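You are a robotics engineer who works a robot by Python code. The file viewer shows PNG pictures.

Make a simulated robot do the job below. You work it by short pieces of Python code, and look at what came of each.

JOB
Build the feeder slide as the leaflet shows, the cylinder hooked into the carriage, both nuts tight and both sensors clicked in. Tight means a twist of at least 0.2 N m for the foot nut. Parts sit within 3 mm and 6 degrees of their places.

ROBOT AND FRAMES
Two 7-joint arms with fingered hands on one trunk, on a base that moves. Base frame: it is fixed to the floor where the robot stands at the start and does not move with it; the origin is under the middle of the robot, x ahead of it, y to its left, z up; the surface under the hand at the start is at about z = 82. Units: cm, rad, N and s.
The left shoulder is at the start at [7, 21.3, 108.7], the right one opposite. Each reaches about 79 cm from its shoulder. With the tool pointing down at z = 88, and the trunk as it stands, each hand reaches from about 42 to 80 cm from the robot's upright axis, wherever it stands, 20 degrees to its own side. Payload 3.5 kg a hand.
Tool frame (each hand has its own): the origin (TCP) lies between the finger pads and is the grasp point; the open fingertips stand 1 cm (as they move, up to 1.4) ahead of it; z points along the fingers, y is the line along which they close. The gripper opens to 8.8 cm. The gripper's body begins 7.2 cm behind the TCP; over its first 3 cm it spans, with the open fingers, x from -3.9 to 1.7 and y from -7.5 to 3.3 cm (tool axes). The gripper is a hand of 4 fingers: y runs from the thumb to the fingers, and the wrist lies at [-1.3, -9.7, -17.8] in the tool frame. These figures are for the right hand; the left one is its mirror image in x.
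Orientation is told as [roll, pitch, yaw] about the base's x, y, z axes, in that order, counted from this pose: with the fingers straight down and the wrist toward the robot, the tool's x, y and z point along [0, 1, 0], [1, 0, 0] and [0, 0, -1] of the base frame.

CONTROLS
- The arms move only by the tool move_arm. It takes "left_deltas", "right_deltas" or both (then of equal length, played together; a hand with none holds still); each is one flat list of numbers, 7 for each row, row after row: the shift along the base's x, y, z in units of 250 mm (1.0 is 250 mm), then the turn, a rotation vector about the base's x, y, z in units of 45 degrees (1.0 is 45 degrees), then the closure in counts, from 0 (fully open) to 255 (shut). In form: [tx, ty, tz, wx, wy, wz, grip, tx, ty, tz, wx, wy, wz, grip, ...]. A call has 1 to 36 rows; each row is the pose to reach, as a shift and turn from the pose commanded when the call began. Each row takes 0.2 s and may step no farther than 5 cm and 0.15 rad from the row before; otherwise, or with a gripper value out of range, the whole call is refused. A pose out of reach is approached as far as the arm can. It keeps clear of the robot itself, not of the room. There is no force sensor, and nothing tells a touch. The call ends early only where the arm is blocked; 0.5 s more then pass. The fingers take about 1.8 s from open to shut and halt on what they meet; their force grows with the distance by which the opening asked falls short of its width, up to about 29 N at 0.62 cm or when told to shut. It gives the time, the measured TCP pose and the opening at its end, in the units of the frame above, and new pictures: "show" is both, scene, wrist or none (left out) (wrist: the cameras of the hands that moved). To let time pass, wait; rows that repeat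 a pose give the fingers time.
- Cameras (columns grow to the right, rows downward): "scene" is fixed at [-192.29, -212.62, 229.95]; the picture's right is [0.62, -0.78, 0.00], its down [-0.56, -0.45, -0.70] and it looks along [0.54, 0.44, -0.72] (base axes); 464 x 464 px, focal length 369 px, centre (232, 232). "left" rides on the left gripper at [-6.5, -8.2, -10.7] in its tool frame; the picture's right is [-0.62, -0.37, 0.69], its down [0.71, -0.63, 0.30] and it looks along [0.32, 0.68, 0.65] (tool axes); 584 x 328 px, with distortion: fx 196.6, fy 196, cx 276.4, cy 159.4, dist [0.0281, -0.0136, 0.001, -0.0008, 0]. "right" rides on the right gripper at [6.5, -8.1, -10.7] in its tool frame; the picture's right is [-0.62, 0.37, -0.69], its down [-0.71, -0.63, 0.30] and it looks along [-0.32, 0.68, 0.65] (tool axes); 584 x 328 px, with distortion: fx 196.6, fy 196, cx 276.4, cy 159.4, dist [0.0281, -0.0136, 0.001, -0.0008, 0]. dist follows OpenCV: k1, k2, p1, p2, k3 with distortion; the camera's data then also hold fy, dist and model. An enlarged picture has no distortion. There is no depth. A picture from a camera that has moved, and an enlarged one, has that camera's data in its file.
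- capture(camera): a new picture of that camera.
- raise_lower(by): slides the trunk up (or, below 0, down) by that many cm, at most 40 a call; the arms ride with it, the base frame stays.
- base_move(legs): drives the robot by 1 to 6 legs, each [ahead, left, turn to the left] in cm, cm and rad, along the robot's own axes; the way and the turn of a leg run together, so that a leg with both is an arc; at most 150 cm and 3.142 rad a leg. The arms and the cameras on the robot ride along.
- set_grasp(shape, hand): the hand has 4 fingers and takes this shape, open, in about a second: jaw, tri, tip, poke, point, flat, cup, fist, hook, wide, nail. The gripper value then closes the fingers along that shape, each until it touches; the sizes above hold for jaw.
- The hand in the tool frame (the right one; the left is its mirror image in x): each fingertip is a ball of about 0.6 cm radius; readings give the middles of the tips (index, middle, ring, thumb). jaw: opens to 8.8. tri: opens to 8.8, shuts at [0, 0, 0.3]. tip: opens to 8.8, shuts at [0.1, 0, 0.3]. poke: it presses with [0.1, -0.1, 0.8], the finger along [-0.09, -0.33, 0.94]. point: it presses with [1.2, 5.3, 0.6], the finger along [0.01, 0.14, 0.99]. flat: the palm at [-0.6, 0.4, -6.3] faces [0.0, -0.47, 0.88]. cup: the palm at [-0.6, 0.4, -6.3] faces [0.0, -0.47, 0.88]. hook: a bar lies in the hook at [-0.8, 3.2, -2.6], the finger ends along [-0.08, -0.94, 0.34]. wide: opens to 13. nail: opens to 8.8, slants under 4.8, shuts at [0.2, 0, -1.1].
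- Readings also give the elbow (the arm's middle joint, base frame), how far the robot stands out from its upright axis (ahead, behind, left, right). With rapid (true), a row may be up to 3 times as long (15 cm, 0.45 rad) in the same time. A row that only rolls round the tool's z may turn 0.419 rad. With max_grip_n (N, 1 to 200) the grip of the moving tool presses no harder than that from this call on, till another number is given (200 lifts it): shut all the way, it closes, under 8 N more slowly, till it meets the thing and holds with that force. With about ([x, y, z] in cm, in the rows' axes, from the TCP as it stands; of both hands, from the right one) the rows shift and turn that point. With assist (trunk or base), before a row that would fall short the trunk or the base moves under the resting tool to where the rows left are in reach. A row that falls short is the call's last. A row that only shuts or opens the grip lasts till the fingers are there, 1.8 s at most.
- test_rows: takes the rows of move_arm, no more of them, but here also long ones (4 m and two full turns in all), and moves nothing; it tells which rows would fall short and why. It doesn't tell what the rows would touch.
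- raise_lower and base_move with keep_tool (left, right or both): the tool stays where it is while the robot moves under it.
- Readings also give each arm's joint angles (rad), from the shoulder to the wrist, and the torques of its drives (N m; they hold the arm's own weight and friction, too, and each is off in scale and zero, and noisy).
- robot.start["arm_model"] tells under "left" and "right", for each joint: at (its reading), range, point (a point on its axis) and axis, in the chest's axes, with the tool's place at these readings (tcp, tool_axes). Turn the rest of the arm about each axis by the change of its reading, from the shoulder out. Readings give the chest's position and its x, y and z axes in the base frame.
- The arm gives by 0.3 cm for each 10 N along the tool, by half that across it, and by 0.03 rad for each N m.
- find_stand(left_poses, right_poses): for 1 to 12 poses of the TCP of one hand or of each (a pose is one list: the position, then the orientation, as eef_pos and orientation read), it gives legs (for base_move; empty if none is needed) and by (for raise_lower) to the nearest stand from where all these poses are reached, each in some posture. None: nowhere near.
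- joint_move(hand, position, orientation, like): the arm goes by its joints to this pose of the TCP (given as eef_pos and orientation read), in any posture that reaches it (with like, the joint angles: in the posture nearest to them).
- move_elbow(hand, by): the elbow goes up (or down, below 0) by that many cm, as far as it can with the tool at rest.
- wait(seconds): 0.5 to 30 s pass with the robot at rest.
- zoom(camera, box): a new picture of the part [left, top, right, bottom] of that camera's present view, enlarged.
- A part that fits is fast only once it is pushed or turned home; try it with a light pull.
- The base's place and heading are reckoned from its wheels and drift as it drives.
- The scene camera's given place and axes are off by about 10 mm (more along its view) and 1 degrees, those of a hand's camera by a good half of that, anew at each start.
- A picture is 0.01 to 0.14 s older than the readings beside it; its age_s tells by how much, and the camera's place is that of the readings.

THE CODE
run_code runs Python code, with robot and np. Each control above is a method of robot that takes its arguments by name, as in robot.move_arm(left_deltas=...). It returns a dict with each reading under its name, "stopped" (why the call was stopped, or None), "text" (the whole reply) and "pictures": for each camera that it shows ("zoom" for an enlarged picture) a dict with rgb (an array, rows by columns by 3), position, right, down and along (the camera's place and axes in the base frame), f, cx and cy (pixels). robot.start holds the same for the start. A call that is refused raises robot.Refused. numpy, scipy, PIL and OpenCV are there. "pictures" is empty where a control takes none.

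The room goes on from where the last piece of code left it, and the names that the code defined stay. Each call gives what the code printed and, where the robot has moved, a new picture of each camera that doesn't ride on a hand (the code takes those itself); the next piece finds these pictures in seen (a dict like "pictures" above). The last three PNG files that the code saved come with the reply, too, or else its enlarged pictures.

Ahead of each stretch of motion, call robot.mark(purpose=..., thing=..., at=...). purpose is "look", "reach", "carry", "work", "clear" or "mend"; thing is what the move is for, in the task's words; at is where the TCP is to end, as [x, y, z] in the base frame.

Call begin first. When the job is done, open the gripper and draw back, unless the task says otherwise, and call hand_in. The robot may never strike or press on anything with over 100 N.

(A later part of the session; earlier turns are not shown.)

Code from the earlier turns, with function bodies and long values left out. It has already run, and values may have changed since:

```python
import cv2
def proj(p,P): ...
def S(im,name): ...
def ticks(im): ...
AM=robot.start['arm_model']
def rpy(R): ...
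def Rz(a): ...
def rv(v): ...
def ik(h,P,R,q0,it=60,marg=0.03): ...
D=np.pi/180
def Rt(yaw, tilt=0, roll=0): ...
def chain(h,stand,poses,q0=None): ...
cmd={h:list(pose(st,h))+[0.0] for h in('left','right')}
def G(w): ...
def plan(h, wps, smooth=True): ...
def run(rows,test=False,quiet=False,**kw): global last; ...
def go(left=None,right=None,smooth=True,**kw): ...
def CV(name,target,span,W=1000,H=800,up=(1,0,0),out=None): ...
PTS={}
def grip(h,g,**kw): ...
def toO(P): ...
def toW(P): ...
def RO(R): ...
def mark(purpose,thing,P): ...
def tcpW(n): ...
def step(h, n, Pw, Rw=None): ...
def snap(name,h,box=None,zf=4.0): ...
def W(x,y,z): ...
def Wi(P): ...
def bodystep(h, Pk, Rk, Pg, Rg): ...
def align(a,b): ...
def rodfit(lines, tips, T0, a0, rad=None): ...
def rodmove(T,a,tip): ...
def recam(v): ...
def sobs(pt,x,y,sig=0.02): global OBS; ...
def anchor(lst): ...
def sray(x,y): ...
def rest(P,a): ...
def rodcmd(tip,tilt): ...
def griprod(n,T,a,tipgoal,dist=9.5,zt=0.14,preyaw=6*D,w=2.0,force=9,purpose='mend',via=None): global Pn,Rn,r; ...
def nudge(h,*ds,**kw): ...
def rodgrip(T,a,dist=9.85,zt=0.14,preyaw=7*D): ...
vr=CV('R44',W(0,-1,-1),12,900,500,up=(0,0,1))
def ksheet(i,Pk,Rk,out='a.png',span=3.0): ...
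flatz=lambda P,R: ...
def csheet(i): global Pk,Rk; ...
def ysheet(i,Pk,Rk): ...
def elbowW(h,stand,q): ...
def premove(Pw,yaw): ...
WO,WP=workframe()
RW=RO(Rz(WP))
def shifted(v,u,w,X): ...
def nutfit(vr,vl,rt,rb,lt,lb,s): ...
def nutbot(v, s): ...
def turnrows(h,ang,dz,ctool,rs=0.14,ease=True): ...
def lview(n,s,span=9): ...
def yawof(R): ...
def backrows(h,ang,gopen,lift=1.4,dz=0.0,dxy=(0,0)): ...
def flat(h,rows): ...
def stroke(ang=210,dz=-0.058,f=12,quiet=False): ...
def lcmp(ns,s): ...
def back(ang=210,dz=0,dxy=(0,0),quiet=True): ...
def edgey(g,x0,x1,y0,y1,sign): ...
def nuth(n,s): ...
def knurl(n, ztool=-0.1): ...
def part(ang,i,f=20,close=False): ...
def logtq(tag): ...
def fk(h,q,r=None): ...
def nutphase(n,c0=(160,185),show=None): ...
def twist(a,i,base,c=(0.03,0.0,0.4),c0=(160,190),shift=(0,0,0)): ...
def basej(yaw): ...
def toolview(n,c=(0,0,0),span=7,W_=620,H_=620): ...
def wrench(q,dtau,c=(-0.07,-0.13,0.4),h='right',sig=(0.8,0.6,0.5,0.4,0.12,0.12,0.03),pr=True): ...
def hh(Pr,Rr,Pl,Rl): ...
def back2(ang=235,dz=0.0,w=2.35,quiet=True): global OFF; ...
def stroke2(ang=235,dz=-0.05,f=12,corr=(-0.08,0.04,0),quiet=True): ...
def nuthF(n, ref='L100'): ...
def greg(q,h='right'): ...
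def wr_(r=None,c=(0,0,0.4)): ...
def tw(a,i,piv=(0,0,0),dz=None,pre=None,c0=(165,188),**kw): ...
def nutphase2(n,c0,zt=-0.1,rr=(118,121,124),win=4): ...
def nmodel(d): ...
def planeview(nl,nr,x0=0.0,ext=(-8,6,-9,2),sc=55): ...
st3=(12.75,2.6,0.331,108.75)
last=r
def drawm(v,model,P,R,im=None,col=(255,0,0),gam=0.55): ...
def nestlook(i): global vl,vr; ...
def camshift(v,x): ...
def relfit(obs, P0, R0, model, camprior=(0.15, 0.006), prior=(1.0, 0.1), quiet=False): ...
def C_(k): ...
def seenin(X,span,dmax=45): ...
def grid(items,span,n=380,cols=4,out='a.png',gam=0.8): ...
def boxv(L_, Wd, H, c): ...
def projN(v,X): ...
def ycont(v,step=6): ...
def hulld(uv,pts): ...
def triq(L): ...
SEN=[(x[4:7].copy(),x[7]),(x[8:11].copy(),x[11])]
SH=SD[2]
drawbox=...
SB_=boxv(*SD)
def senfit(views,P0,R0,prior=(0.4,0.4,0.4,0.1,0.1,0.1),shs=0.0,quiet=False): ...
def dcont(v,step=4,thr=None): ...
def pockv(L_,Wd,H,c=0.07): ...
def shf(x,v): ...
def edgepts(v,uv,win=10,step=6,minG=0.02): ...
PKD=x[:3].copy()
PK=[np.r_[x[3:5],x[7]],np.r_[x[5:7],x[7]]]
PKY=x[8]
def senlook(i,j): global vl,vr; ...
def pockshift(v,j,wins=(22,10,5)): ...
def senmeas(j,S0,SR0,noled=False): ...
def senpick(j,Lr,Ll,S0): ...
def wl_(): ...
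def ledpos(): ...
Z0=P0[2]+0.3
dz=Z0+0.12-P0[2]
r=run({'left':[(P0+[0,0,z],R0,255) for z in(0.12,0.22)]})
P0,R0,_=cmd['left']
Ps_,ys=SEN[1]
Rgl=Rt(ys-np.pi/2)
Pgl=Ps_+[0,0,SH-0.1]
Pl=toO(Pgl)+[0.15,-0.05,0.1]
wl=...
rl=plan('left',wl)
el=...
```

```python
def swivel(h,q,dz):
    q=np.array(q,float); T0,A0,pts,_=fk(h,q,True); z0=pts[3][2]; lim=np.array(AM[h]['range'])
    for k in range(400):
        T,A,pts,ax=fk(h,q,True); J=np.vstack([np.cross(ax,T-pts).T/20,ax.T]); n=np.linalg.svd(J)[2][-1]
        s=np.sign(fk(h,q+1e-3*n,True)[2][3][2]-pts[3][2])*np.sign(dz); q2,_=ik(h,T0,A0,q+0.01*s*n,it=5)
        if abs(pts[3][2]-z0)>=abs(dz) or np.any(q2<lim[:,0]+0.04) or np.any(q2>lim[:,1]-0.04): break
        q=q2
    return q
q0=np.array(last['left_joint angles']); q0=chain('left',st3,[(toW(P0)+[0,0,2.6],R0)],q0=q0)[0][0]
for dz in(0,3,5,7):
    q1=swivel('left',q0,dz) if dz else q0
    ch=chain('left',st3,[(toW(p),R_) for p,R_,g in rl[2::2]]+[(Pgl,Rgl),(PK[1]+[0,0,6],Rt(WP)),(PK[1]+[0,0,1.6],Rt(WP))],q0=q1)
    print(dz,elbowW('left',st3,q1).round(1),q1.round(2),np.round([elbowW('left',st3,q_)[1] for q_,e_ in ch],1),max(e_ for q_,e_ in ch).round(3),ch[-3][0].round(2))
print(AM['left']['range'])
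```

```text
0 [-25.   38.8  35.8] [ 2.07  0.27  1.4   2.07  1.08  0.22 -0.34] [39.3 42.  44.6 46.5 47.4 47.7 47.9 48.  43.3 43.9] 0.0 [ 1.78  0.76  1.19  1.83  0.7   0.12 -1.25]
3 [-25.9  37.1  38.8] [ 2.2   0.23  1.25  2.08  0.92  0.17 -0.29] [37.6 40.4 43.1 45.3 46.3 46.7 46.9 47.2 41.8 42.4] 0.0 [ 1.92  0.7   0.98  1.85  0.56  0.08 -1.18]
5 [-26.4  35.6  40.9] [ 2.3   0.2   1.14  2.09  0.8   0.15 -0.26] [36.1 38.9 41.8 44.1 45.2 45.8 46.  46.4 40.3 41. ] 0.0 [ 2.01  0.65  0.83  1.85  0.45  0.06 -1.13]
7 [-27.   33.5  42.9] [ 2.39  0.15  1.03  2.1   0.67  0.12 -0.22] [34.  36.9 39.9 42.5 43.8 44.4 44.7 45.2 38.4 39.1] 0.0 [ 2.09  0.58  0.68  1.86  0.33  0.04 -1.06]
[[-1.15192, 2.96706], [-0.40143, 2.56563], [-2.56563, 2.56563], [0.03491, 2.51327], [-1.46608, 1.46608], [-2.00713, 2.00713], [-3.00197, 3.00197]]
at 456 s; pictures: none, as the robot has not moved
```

```python
mark('clear','first sensor',P0+[0,0,2.6])
r=run({'left':[(P0,R0,G(2.2)),(P0+[0,0,0.7],R0,G(2.5)),(P0+[0,0,1.9],R0,G(2.8)),(P0+[0,0,2.8],R0,G(3.0))]},quiet=True)
senlook(137,0); ledpos()
mark('reach','second sensor',Pl)
r=robot.move_elbow(hand='left',by=8); last=r; print(r['stopped'],Wi(toW(r['left_elbow'])),r['left_eef_pos'],r['left_joint angles'])
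r=go(left=[(P0+RW@[0,9,4.2],RO(Rt(-19*D)),G(3.2),2.6),(Pl+RW@[0,-4.5,10.0],RO(Rt(-21*D)),G(3.2),2.6)]); print(Wi(toW(r['left_elbow'])))
ch=chain('left',st3,[(Pgl+[0,0,8],Rgl),(Pgl+[0,0,3],Rgl),(Pgl,Rgl)],q0=np.array(r['left_joint angles'])); print([elbowW('left',st3,q_).round(1) for q_,e_ in ch])
```

```text
LED over its seated height: -0.022 cm [372.  263.2] [-0.17 -0.04  0.  ]
None [-27.39  32.92  43.59] [53.19, 12.04, 94.16] [2.419, 0.15, 1.018, 2.122, 0.66, 0.122, -0.202]
t 461.4 stopped: None chest [12.33, 2.38, 108.81]
left [56.49 26.32 93.76] rpy [  0.17   0.34 -20.91] w 3.21 err [-0.09 -0.01  0.01] [0.28 0.26 0.08] q [ 2.38  0.52  0.76  2.    0.49 -0.05 -0.79]
[-34.29  41.47  40.25]
[array([-34.9,  43.6,  37.8]), array([-33.2,  44.5,  35.3]), array([-32.2,  44.9,  33.6])]
at 461 s; pictures: scene, a.png
```

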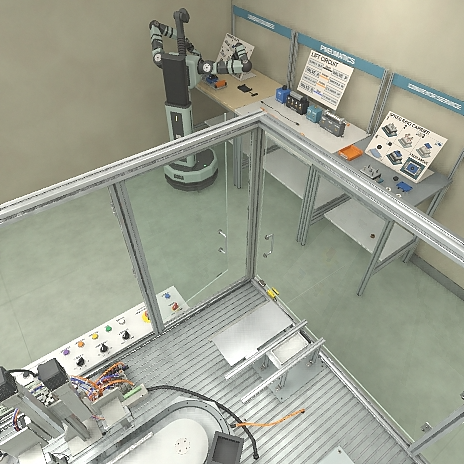

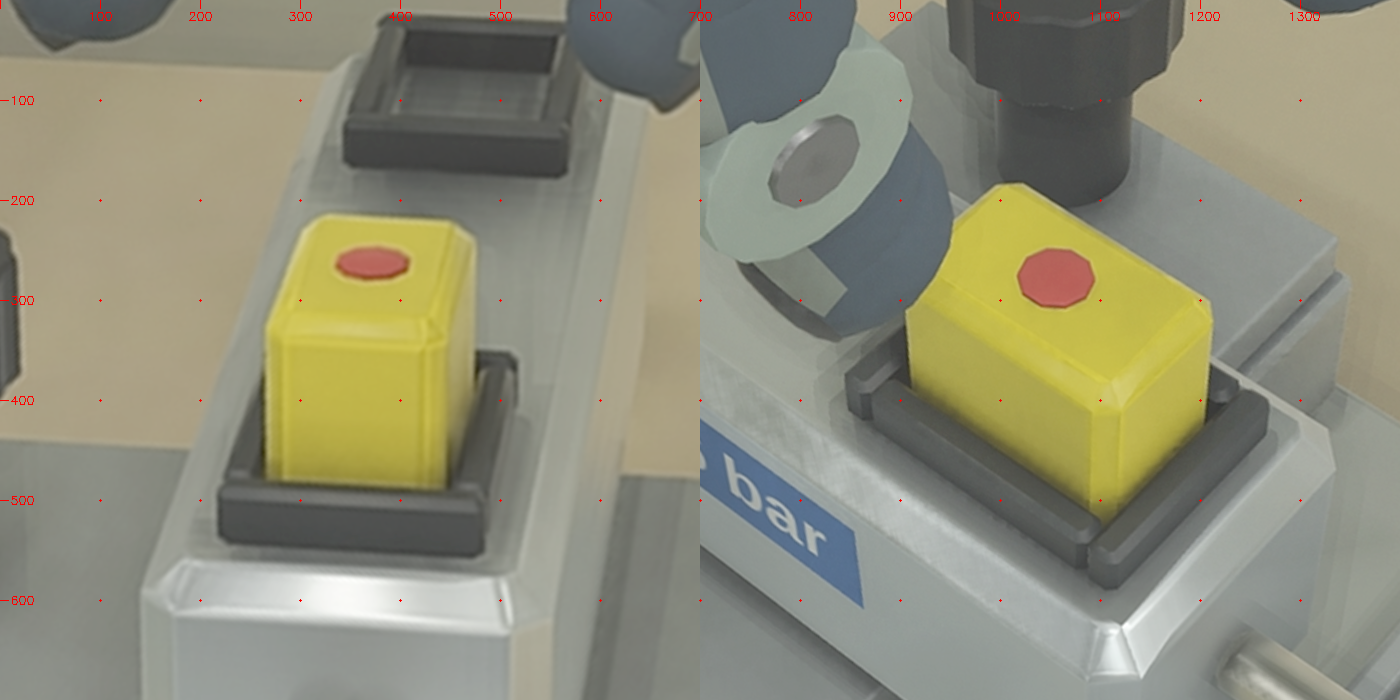

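```python
r=go(left=[(Pl+RW@[0,-0.8,6.5],RO(Rgl),G(3.2),2.2),(Pl+[0,0,3.0],None,G(3.2),1.6)]); print(Wi(toW(r['left_elbow'])),r['left_fingertips'])
snap('L138','left',[170,80,420,328],6); v138=CV('L138',Ps_+[0,0,0.9],6,600,600,up=(0,0,1))
Pk,Rk=senfit([v138],Ps_,Rz(ys),prior=(0.2,0.2,0.01,0.001,0.001,0.05))
S(ticks(np.hstack([drawbox(v138,Ps_,Rz(ys),SB_),drawbox(v138,Pk,Rk,SB_)])),'a.png')
```

```text
t 463.1 stopped: None chest [12.34, 2.4, 108.81]
left [57.6  30.81 86.66] rpy [ -0.11  -0.06 -23.03] w 3.21 err [-0.23  0.15 -0.09] [-0.13 -0.01  0.09] q [ 2.21  0.58  0.65  1.89  0.34 -0.01 -1.01]
[-33.25  44.42  35.61] [[-0.82, 2.21, 0.27], [0.64, 2.2, 0.27], [2.05, -0.55, -4.69], [0.02, -2.18, 0.18]]
senfit cost 13.9 179 d [-0.06  0.03 -0.01] [ 0.  -0.  -0.2] sd [0.01 0.01 0.01] [0.1 0.1 0.6]
at 463 s; pictures: scene, a.png
```

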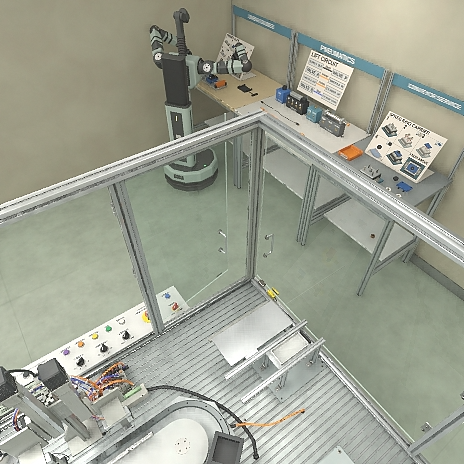

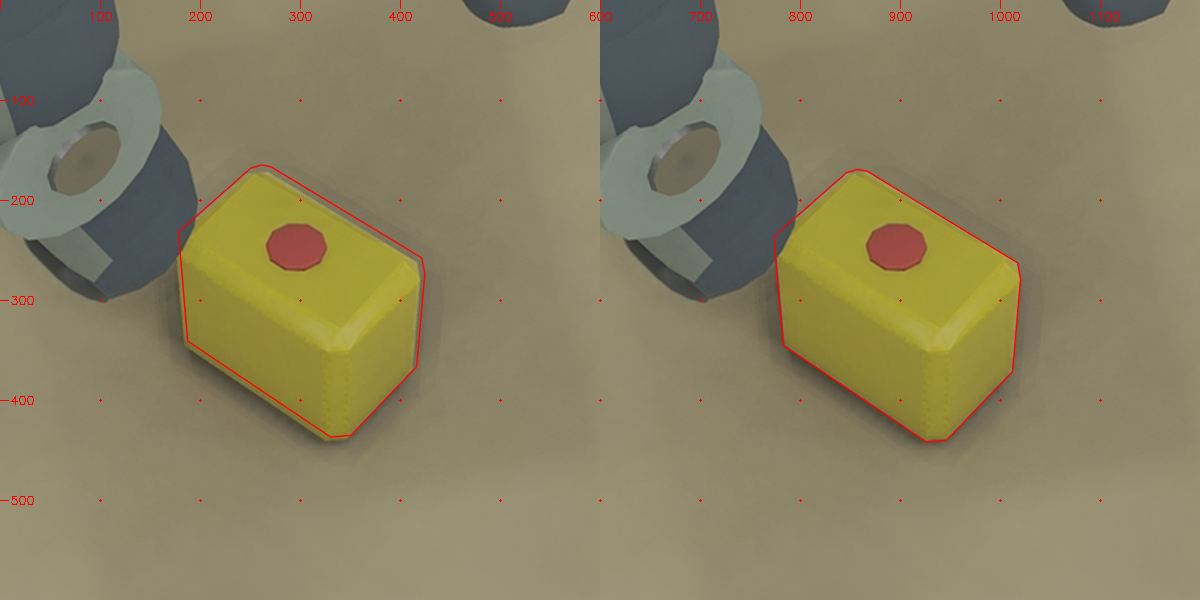

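```python
yk=np.arctan2(Rk[1,0],Rk[0,0]); Rgl=Rt(yk-np.pi/2); Pgl=Pk+[0,0,SH-0.1]-Rgl@np.array([0,-0.12,0])
Pn,Rn=step('left','L138',Pgl,Rgl)
mark('reach','second sensor',Pn)
r=go(left=[(Pn+[0,0,1.2],Rn,G(2.9),1.0),(Pn,None,G(2.5),0.6)])
r=grip('left',255,max_grip_n=10); print(r['left_gripper_width'],Wi(toW(r['left_elbow'])))
snap('L139','left',[170,80,420,328],6); v139=CV('L139',Pk+[0,0,0.9],6,600,600,up=(0,0,1)); S(drawbox(v139,Pk,Rk,SB_),'b.png')
assert 0.55<r['left_gripper_width']<1.5 and not r['stopped']
P,R=tcpW('L139'); Sk=P+R@np.array([0,-0.13,0]); Sk[2]=Pk[2]; SRk=Rz(yawof(R)+np.pi/2)
Pn,Rn=bodystep('left',Sk,SRk,PK[1]+[0,0,PKD[2]+0.4],Rz(PKY)); print(Pn,rpy(Rn)/D)
P0,R0,_=cmd['left']
wl=[(P0+[0,0,2],None,None,1.0),(P0+RW@[0.5,-2.5,8.8],None,None,2.3),(Pn+RW@[0,1.5,1.8],Rn,None,2.0),(Pn,None,None,0.8)]
rl=plan('left',wl); print([tuple(Wi(toW(p))[1:].round(1)) for p,R_,g in rl])
t=run({'left':rl},test=True)
if 'fall short' not in t['text']:
    mark('carry','second sensor',Pn-[0,0,0.85])
    r=run({'left':rl}); print(r['left_fingertips'],r['left_gripper_width'],r['left_joint torques']); senlook(140,1)
```

```text
t 464.5 stopped: None chest [12.33, 2.4, 108.77]
left [57.74 30.57 83.72] rpy [  0.23  -0.23 -23.43] w 2.7 err [-0.16  0.01 -0.05] [ 0.01 -0.22 -0.  ] q [ 2.12  0.57  0.65  1.87  0.3   0.04 -1.06]
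t 465.8 stopped: None chest [12.34, 2.4, 108.77]
left [57.74 30.56 83.72] rpy [  0.29  -0.11 -23.49] w 1.18 err [-0.16  0.   -0.05] [ 0.11 -0.13 -0.06] q [ 2.12  0.57  0.65  1.87  0.3   0.04 -1.06]
[[-0.63, 0.98, 0.28], [0.66, 1.04, 0.28], [2.08, -0.51, -4.65], [0.02, -1.28, 0.11]]
1.18 [-32.6   45.09  33.83]
[55.45 19.37 92.12] [  0.13  -0.03 -15.93]
[(np.float64(38.0), np.float64(-1.8)), (np.float64(37.8), np.float64(-0.7)), (np.float64(37.4), np.float64(0.9)), (np.float64(36.7), np.float64(2.6)), (np.float64(36.1), np.float64(4.3)), (np.float64(35.2), np.float64(5.6)), (np.float64(33.6), np.float64(6.3)), (np.float64(31.8), np.float64(6.6)), (np.float64(29.9), np.float64(7.0)), (np.float64(28.4), np.float64(7.1)), (np.float64(27.6), np.float64(6.7)), (np.float64(27.1), np.float64(6.1)), (np.float64(26.7), np.float64(5.6)), (np.float64(26.6), np.float64(5.5))]
14 rows; every row is in reach
left fingertips at the last pose, as now bent (base frame): [[56.1, 18.5, 91.7], [56.5, 19.8, 91.7], [55.3, 21.6, 96.7], [54.1, 19.8, 91.8]]
t 469.1 stopped: None chest [12.28, 2.35, 108.72]
left [55.18 19.43 91.96] rpy [  0.46   0.23 -16.44] w 1.09 err [-0.27  0.06 -0.16] [ 0.39  0.16 -0.52] q [ 2.35  0.33  0.87  2.09  0.57  0.12 -0.48]
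[[-0.77, 0.98, 0.31], [0.82, 0.98, 0.39], [2.14, -0.39, -5.48], [0.0, -1.2, 0.23]] 1.09 [12.61, 0.94, 4.3, -3.33, -0.48, 0.41, 0.29]
at 469 s; pictures: scene, b.png, a.png
```

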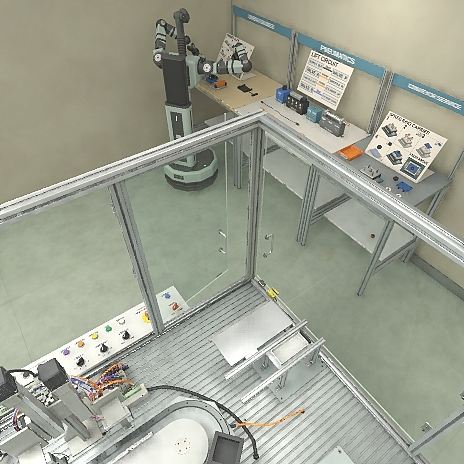

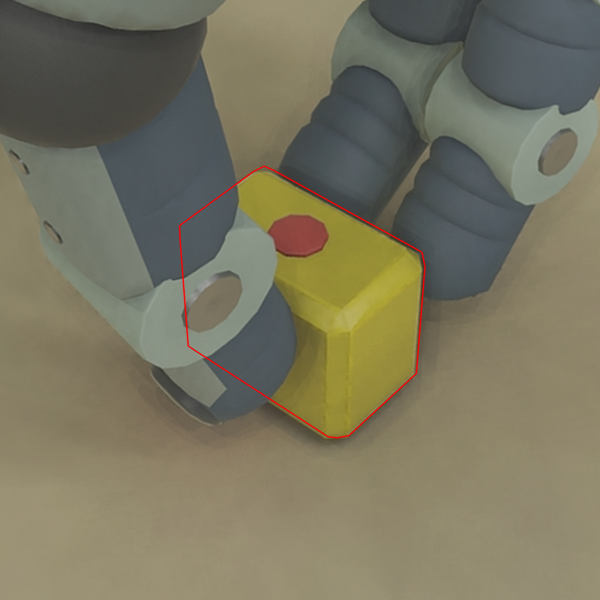

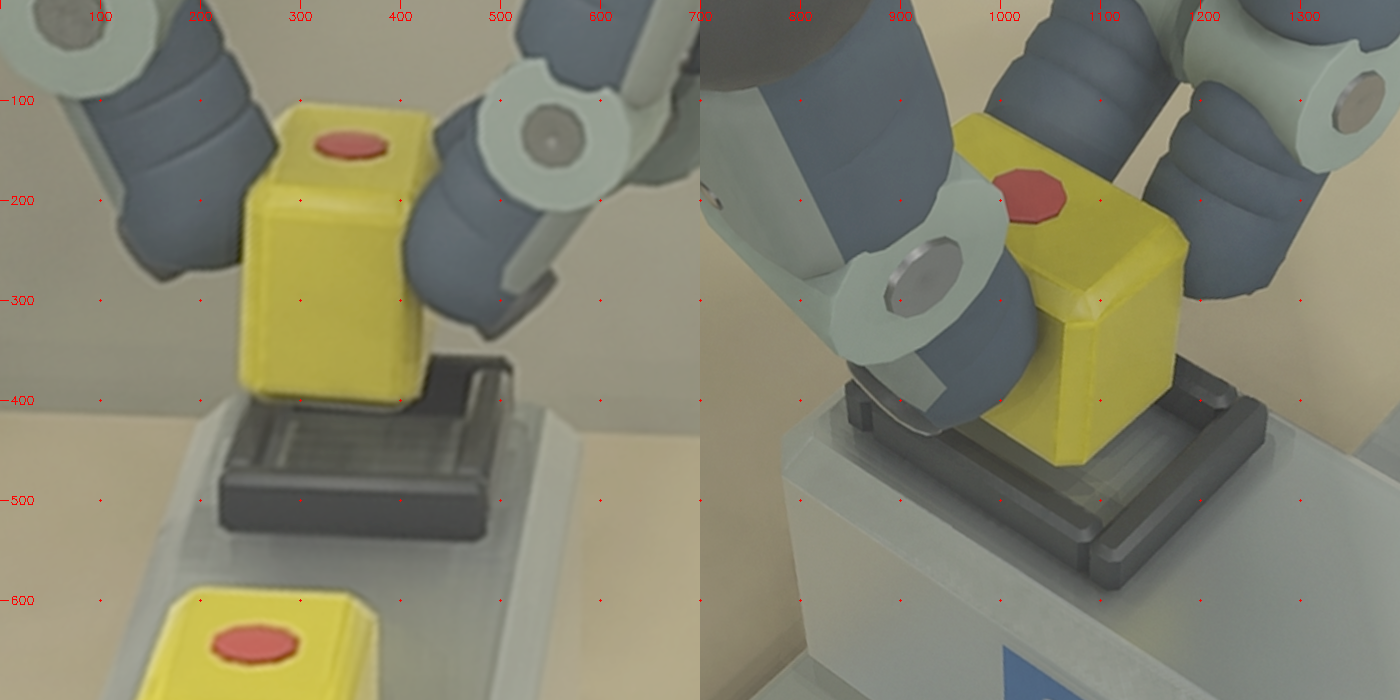

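```python
Sk,SRk=senpick(1,[('fTL',262,210),('fTR',403,215),('fBL',257,387),('fBR',399,393),('led',351,145),('tFL',291,104),('tFR',428,110)],[('sT',1060,320),('fTL',1096,321),('sB',1054,461),('fBL',1085,462),('led',1028,196),('tNR',1171,216),('tFR',984,112),('fTR',1189,243),('fBR',1173,384)],PK[1]+[0,0,0.8])
```

```text
fit res [0.03 0.02 0.03 0.05 0.03 0.02 0.02 0.03 0.02 0.03 0.   0.03 0.03 0.08 0.02 0.02] sd [0.01 0.01 0.01] [0.39 0.43 0.4 ]
shifts [-0.15  0.01  0.  ] [-0.02  0.05 -0.  ] | sensor-pocket (work) [-0.22  0.14  0.84] rot [ 0.9  1.4 -0.8]
at 469 s; pictures: a.png
```

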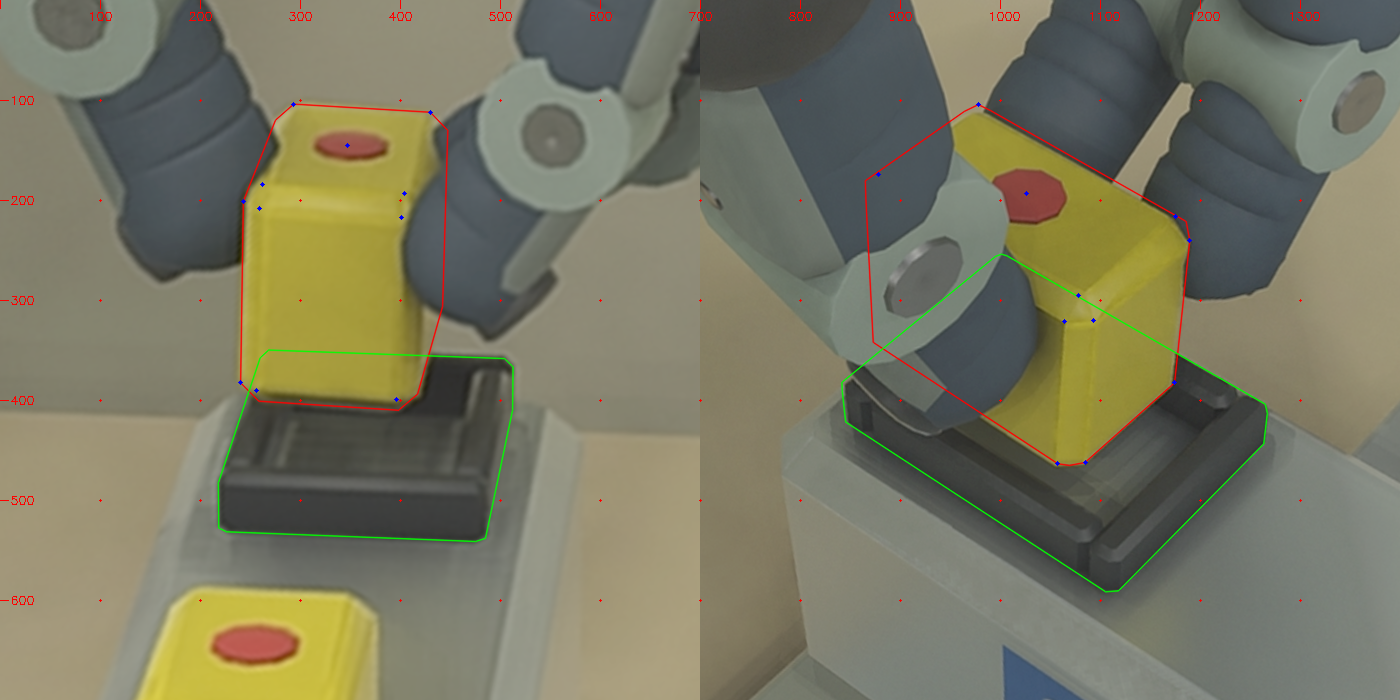

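```python
Pn,Rn=bodystep('left',Sk,SRk,PK[1]+[0,0,0.6],rv(Rz(WP)@np.array([0.4*D,0,0]))@Rz(PKY)); P0=cmd['left'][0]
r=run({'left':[(P0+(Pn-P0)*[0.6,0.6,0.3],Rn,255),(Pn,Rn,255)]}); print(r['left_fingertips'],r['left_joint torques']); LB=(np.array(r['left_joint angles']),np.array(r['left_joint torques']))
senlook(141,1)
```

```text
t 470.0 stopped: None chest [12.29, 2.32, 108.72]
left [55.33 19.26 91.86] rpy [ -0.23  -1.43 -15.01] w 1.09 err [-0.27  0.05 -0.03] [ 0.15 -0.06  0.1 ] q [ 2.35  0.33  0.87  2.1   0.56  0.16 -0.45]
[[-0.77, 0.98, 0.31], [0.82, 0.98, 0.39], [2.14, -0.39, -5.48], [0.0, -1.2, 0.23]] [11.98, 1.57, 4.48, -2.68, -0.51, 0.51, 0.33]
at 470 s; pictures: scene, a.png
```

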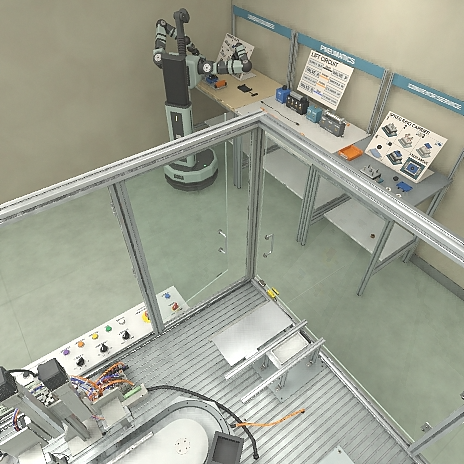

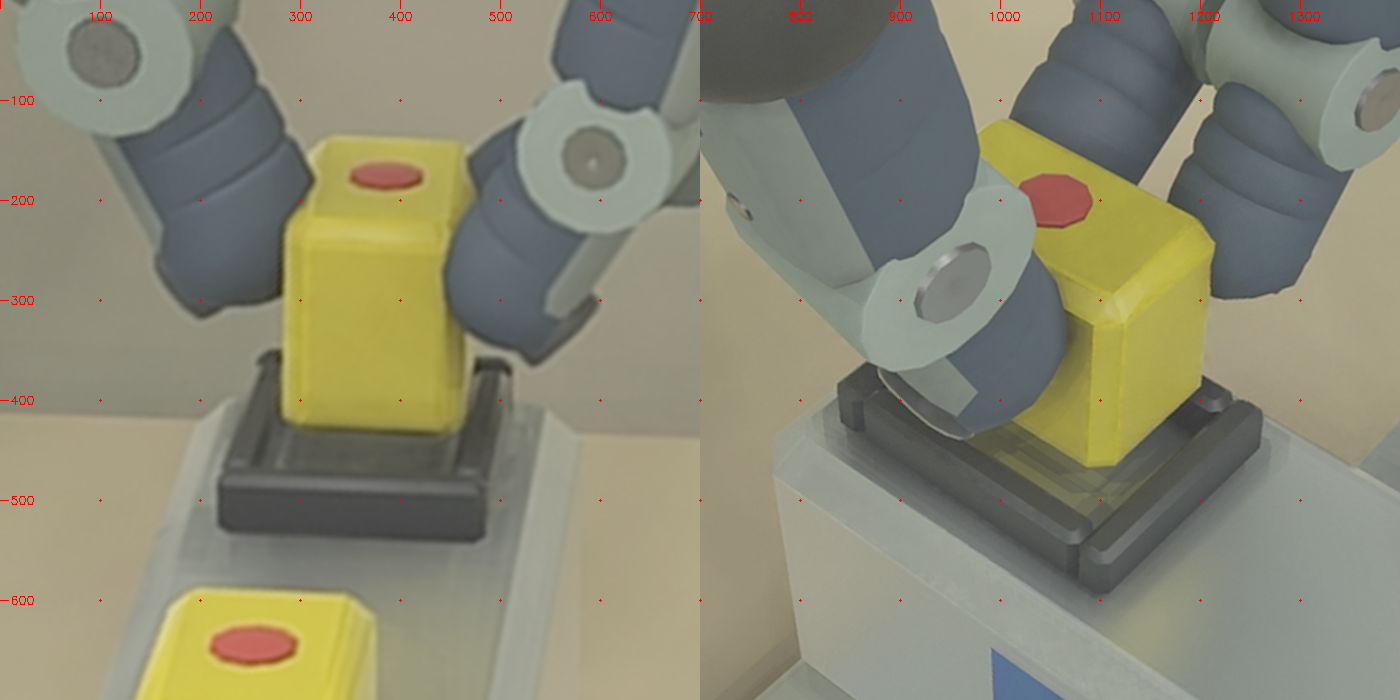

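```python
Sk,SRk=senpick(1,[('fTL',301,246),('fTR',442,250),('fBL',300,421),('fBR',443,426),('led',386,176),('tFL',327,137),('tFR',463,141)],[('sT',1090,323),('fTL',1124,324),('sB',1087,462),('fBL',1117,463),('led',1055,200),('tNR',1198,219),('tFR',1008,118),('fTR',1215,245),('fBR',1201,385)],PK[1]+[0,0,0.6])
```

```text
fit res [0.03 0.02 0.03 0.04 0.02 0.   0.01 0.03 0.02 0.02 0.02 0.01 0.02 0.04 0.01 0.01] sd [0.01 0.01 0.01] [0.39 0.44 0.4 ]
shifts [-0.14 -0.    0.  ] [ 0.03  0.03 -0.  ] | sensor-pocket (work) [0.12 0.05 0.62] rot [0.7 0.2 0.3]
at 470 s; pictures: a.png
```

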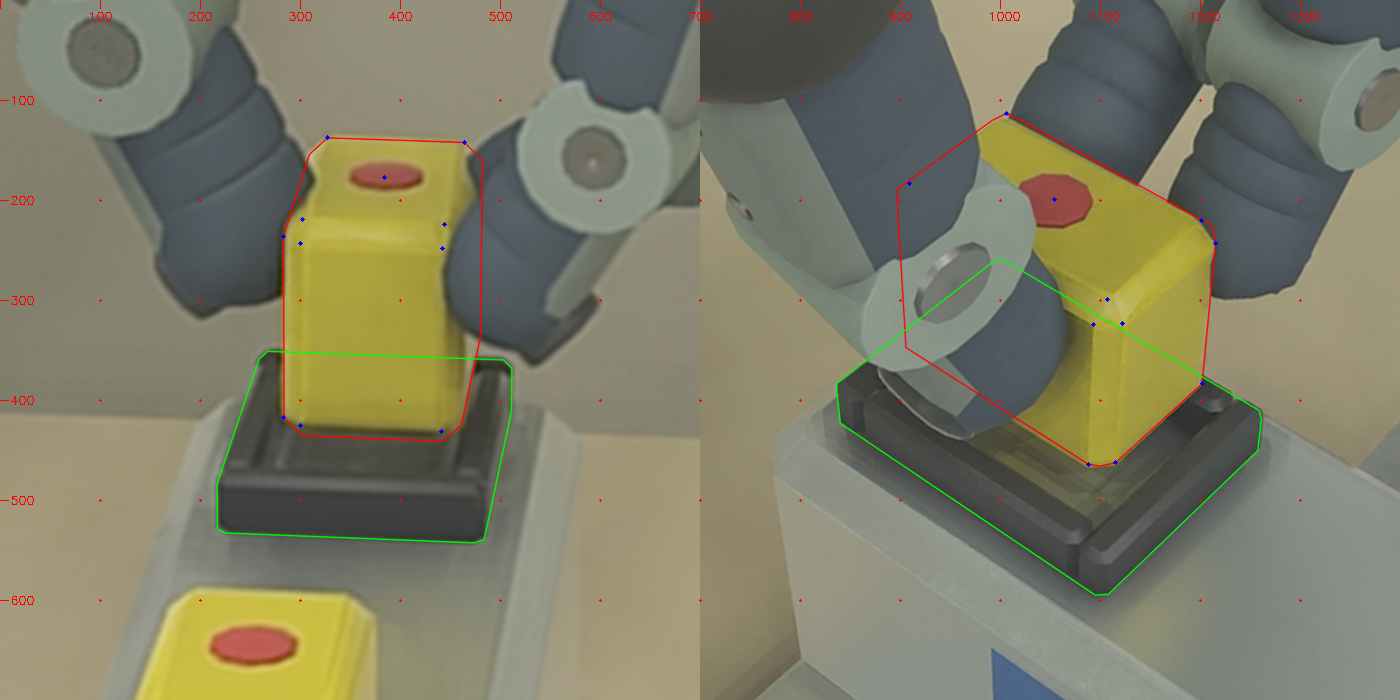

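```python
P0,R0,_=cmd['left']; d=RW@np.array([-0.11,-0.05,0]); JP=1
mark('work','second sensor',P0+d+[0,0,-0.92])
r=run({'left':[(P0+d+[0,0,-z],R0,255) for z in(0.04,0.14,0.28,0.45,0.62,0.78,0.92)]}); print(r['left_fingertips'],r['left_joint torques'])
def ledpos():
    v=dict(vr,rgb=vr['rgb'][:560]); c,led=ycont(v); cr,_,x=pockshift(vr,JP); X=PK[JP]+[0,0,SH+0.02]; uv,z=proj(cr,X); up_=proj(cr,X+[0,0,1])[0]-uv
    h=(led-uv)[1]/up_[1]; print('LED over its seated height: %.3f cm, aside %.3f'%(h,(led-uv)[0]*z/cr['f']),led.round(1),x.round(2)); return h
wl_(); senlook(142,1); ledpos()
```

```text
t 471.7 stopped: None chest [12.25, 2.32, 108.73]
left [55.32 19.24 91.2 ] rpy [ -0.23  -1.55 -14.95] w 1.12 err [-0.16  0.05  0.23] [ 0.12 -0.17  0.15] q [ 2.33  0.33  0.86  2.11  0.55  0.19 -0.46]
[[-0.75, 0.85, 0.26], [0.82, 0.98, 0.39], [2.08, -0.31, -5.44], [0.0, -1.2, 0.23]] [9.59, 0.49, 2.7, -2.34, 0.08, 0.15, 0.16]
F [1.  1.5 7.1] Mz 0.12 +- 0.07 res [-0.03  0.31 -0.08  0.37 -0.01  0.08 -0.  ]
LED over its seated height: -0.021 cm, aside -0.003 [367.3 256.7] [-0.14 -0.   -0.  ]
at 472 s; pictures: scene, a.png
```

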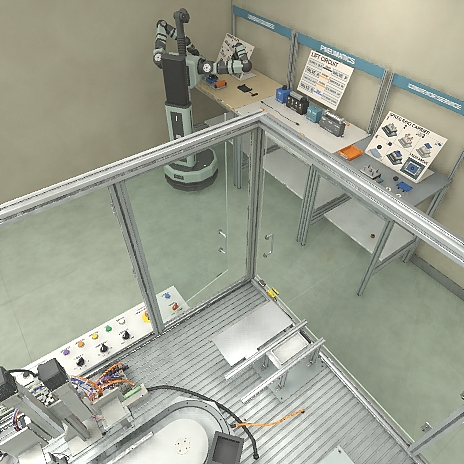

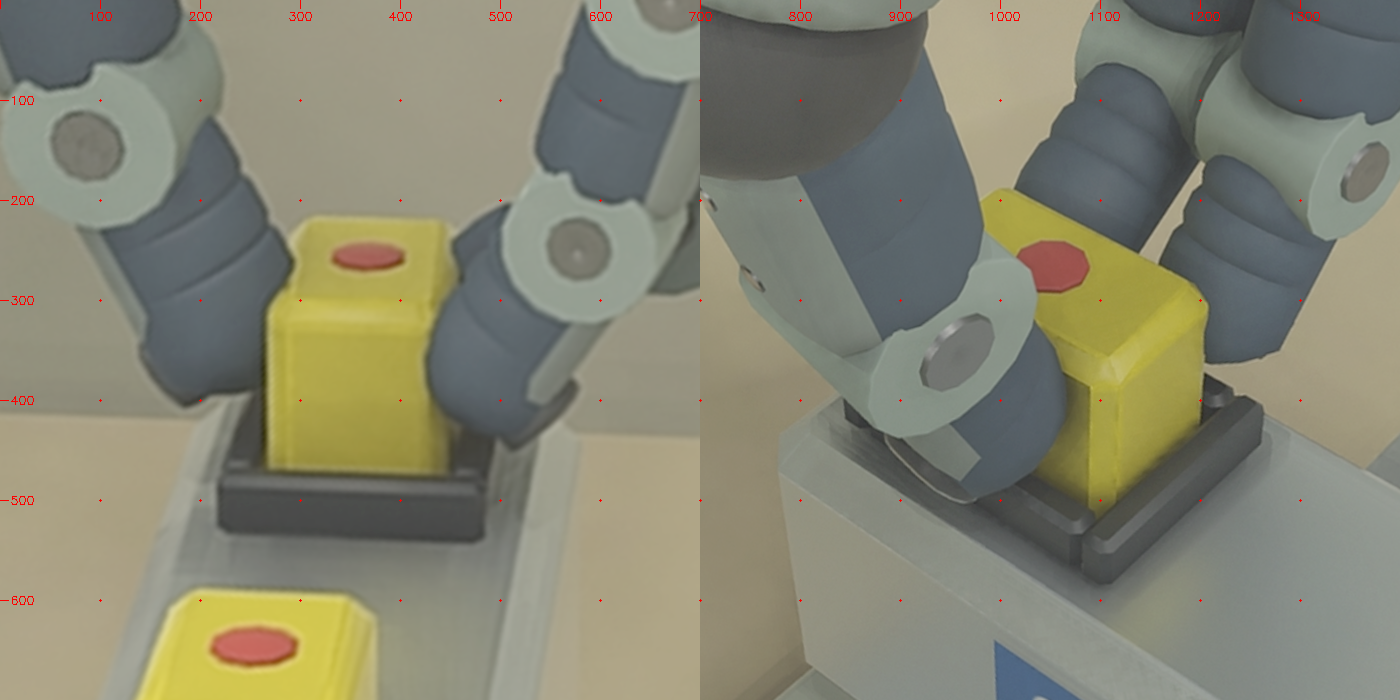

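```python
P0,R0,_=cmd['left']
mark('work','second sensor',P0+[0,0,-0.45])
r=run({'left':[(P0+[0,0,-z],R0,255) for z in(0.18,0.34,0.45)]}); wl_()
mark('work','second sensor',P0+[0,0,0.6])
r=run({'left':[(P0+[0,0,z],R0,255) for z in(-0.1,0.2,0.42,0.6)]}); print(r['left_fingertips'],r['left_joint torques'])
wl_(); senlook(143,1); ledpos()
```

```text
t 472.5 stopped: None chest [12.21, 2.35, 108.86]
left [55.35 19.1  90.94] rpy [ -0.17  -1.78 -14.9 ] w 1.14 err [-0.13 -0.09  0.42] [ 0.12 -0.41  0.21] q [ 2.33  0.33  0.85  2.11  0.55  0.2  -0.46]
F [-0.8  0.3 11.7] Mz 0.05 +- 0.07 res [-0.59  1.05 -0.11  0.38 -0.04  0.09 -0.  ]
t 473.4 stopped: None chest [12.31, 2.42, 108.65]
left [55.31 19.35 91.35] rpy [ -0.23  -1.15 -15.01] w 1.09 err [-0.17  0.16 -0.22] [0.23 0.21 0.1 ] q [ 2.34  0.33  0.86  2.11  0.56  0.18 -0.45]
[[-0.7, 1.1, 0.31], [0.8, 0.95, 0.28], [2.08, -0.31, -5.44], [0.0, -1.2, 0.23]] [14.75, 1.96, 5.37, -3.28, -0.3, 0.48, 0.3]
F [ 1.2 -4.  -7.4] Mz 0.00 +- 0.06 res [-0.44  0.7  -0.09  0.33 -0.03  0.05 -0.  ]
LED over its seated height: -0.015 cm, aside -0.005 [370.7 253.2] [-0.17  0.02 -0.  ]
at 473 s; pictures: scene, a.png
```

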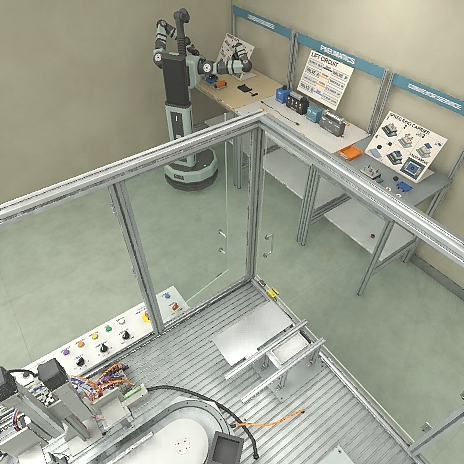

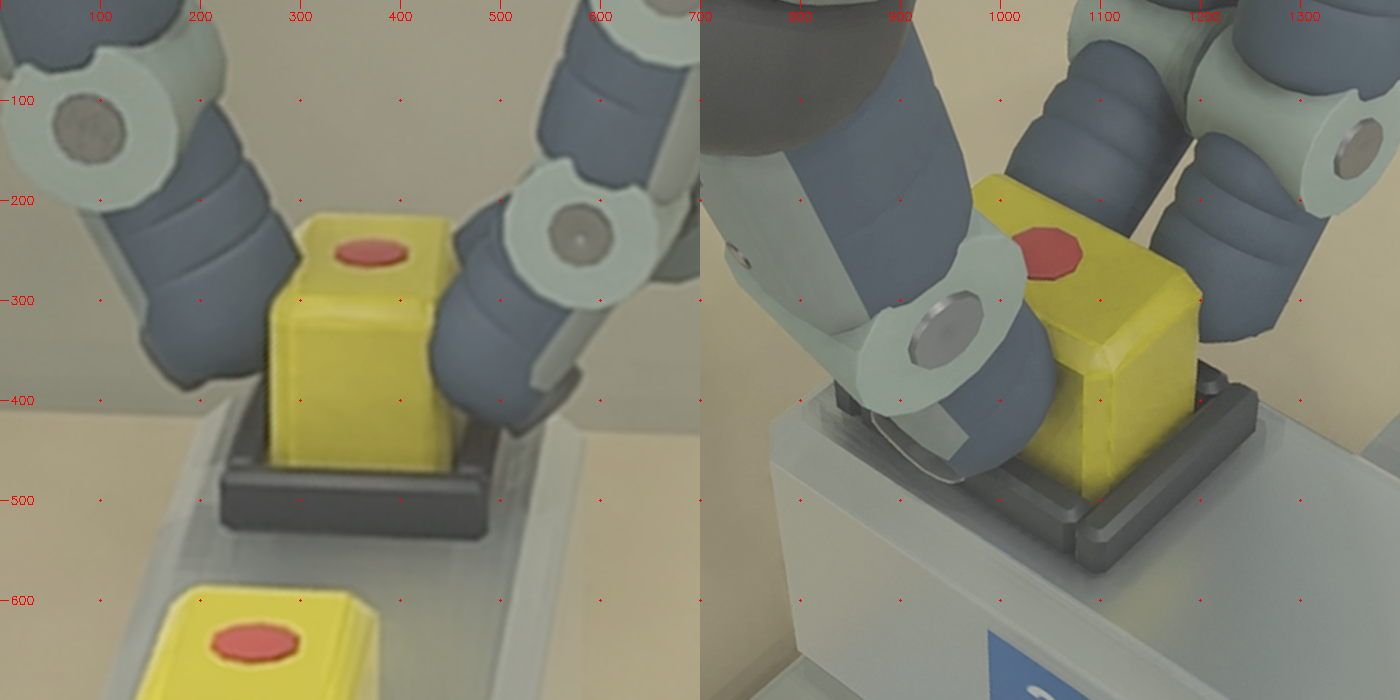

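```python
P0,R0,_=cmd['left']; Pe=toO(W(-1,25,18)); Pr=cmd['right'][0]+RW@np.array([0,-4,6])
rl=[(P0,R0,G(2.2)),(P0+[0,0,0.7],R0,G(2.6))]; c_=cmd['left']; cmd['left']=list(rl[-1])
rl+=plan('left',[(P0+[0,0,4],None,G(3.6),1.6),(Pe,RO(Rt(-20*D)),0,2.0)]); cmd['left']=c_
rr=[tuple(cmd['right'])]+plan('right',[(Pr,None,0,1.0)])
print(min(hh(*rr[-1][:2],p,R_) for p,R_,g in rl),[elbowW('left',st3,q_).round(1) for q_,e_ in chain('left',st3,[(toW(Pe),Rt(-20*D))],q0=np.array(last['left_joint angles']))])
t=run({'left':rl,'right':rr},test=True)
if 'fall short' not in t['text']:
    mark('clear','second sensor',Pe)
    r=run({'left':rl,'right':rr}); print(r['left_gripper_width'],r['right_gripper_width'])
    snap('L144','left',[200,20,584,328],5); snap('R144','right',[100,20,380,230],6)
    a=CV('L144',W(0,13,0),36,900,800,up=tuple(Rz(WP)@[1,0,0])); b=CV('R144',W(0,11,0),24,800,800,up=(0,0,1))
    S(np.hstack([((v['rgb']/255.)**0.8*255).astype(np.uint8) for v in(a,b)]),'a.png')
```

```text
24.5 [array([-35.6,  36.1,  45.8])]
11 rows; every row is in reach
left fingertips at the last pose, as now bent (base frame): [[54.3, 17.3, 104.2], [54.8, 18.7, 104.2], [54.1, 20.3, 110.0], [52.5, 18.7, 104.3]]
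right fingertips at the last pose, as now bent (base frame): [[52.7, -14.0, 101.3], [54.1, -13.9, 101.3], [55.5, -13.9, 101.6], [53.3, -18.1, 101.4]]
t 476.9 stopped: None chest [12.33, 2.46, 108.79]
left [ 53.63  18.27 104.55] rpy [  0.17  -0.17 -19.88] w 8.12 err [-0.16  0.05 -0.07] [ 0.1  -0.22  0.11] q [ 2.62  0.4   0.99  2.02  0.64 -0.26 -0.48]
right [ 53.4  -16.08 101.52] rpy [ 0.17 -0.23 90.01] w 8.77 err [ 0.06 -0.09 -0.1 ] [0.23 0.17 0.01] q [ 2.81  1.49  1.    2.1   1.48 -0.76 -1.98]
8.12 8.77
at 477 s; pictures: scene, a.png
```

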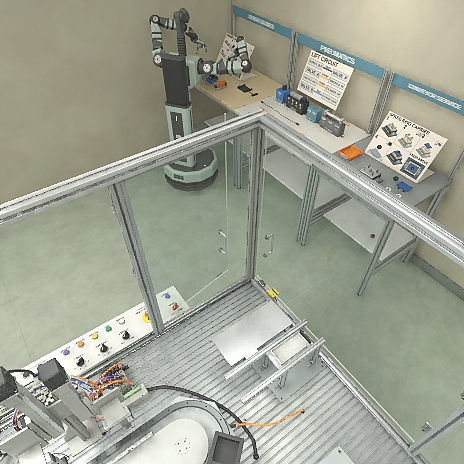

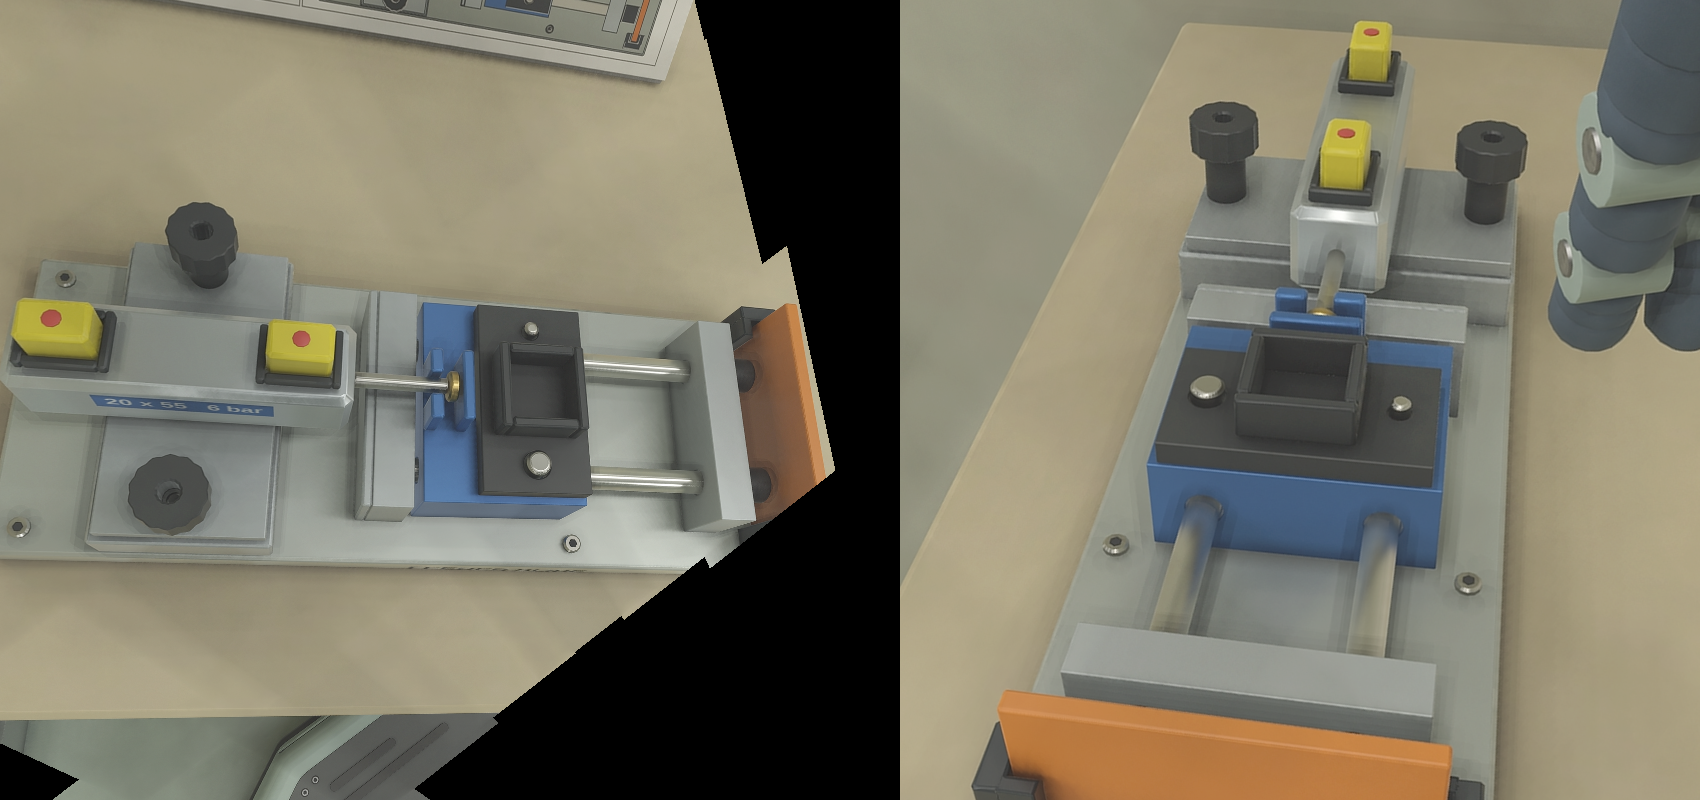

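```python
snap('L145','left',[120,0,460,300],6)
a=np.array(PTS['lfBR']); e2=PTS['lfTR']-a; Hh=np.linalg.norm(e2); e2=e2/Hh; e1=np.array([0.285,0.958,0])
def leafview(n,s0,s1,t0,t1,sc=45):
    c=a+e1*(s0+s1)/2+e2*(t0+t1)/2; v=CV(n,c,max(s1-s0,t1-t0)*1.5,1500,1500,up=(0,0,1))
    Sg,Tg=np.meshgrid(np.arange(s1,s0,-1/sc),np.arange(t1,t0,-1/sc)); pts=a+Sg[...,None]*e1+Tg[...,None]*e2
    d=pts-np.array(v['position']); z=d@np.array(v['along']); mx=v['cx']+v['f']*(d@np.array(v['right']))/z; my=v['cy']+v['f']*(d@np.array(v['down']))/z
    return cv2.remap(v['rgb'],mx.astype(np.float32),my.astype(np.float32),cv2.INTER_LINEAR)
S(leafview('L145',-1,34,0,22),'a.png')
r=robot.zoom(camera='scene',box=[185,45,285,125]); S(cv2.resize(r['pictures']['zoom']['rgb'],(1000,800),interpolation=cv2.INTER_CUBIC),'b.png')
```

```text
at 477 s; pictures: a.png, b.png
```

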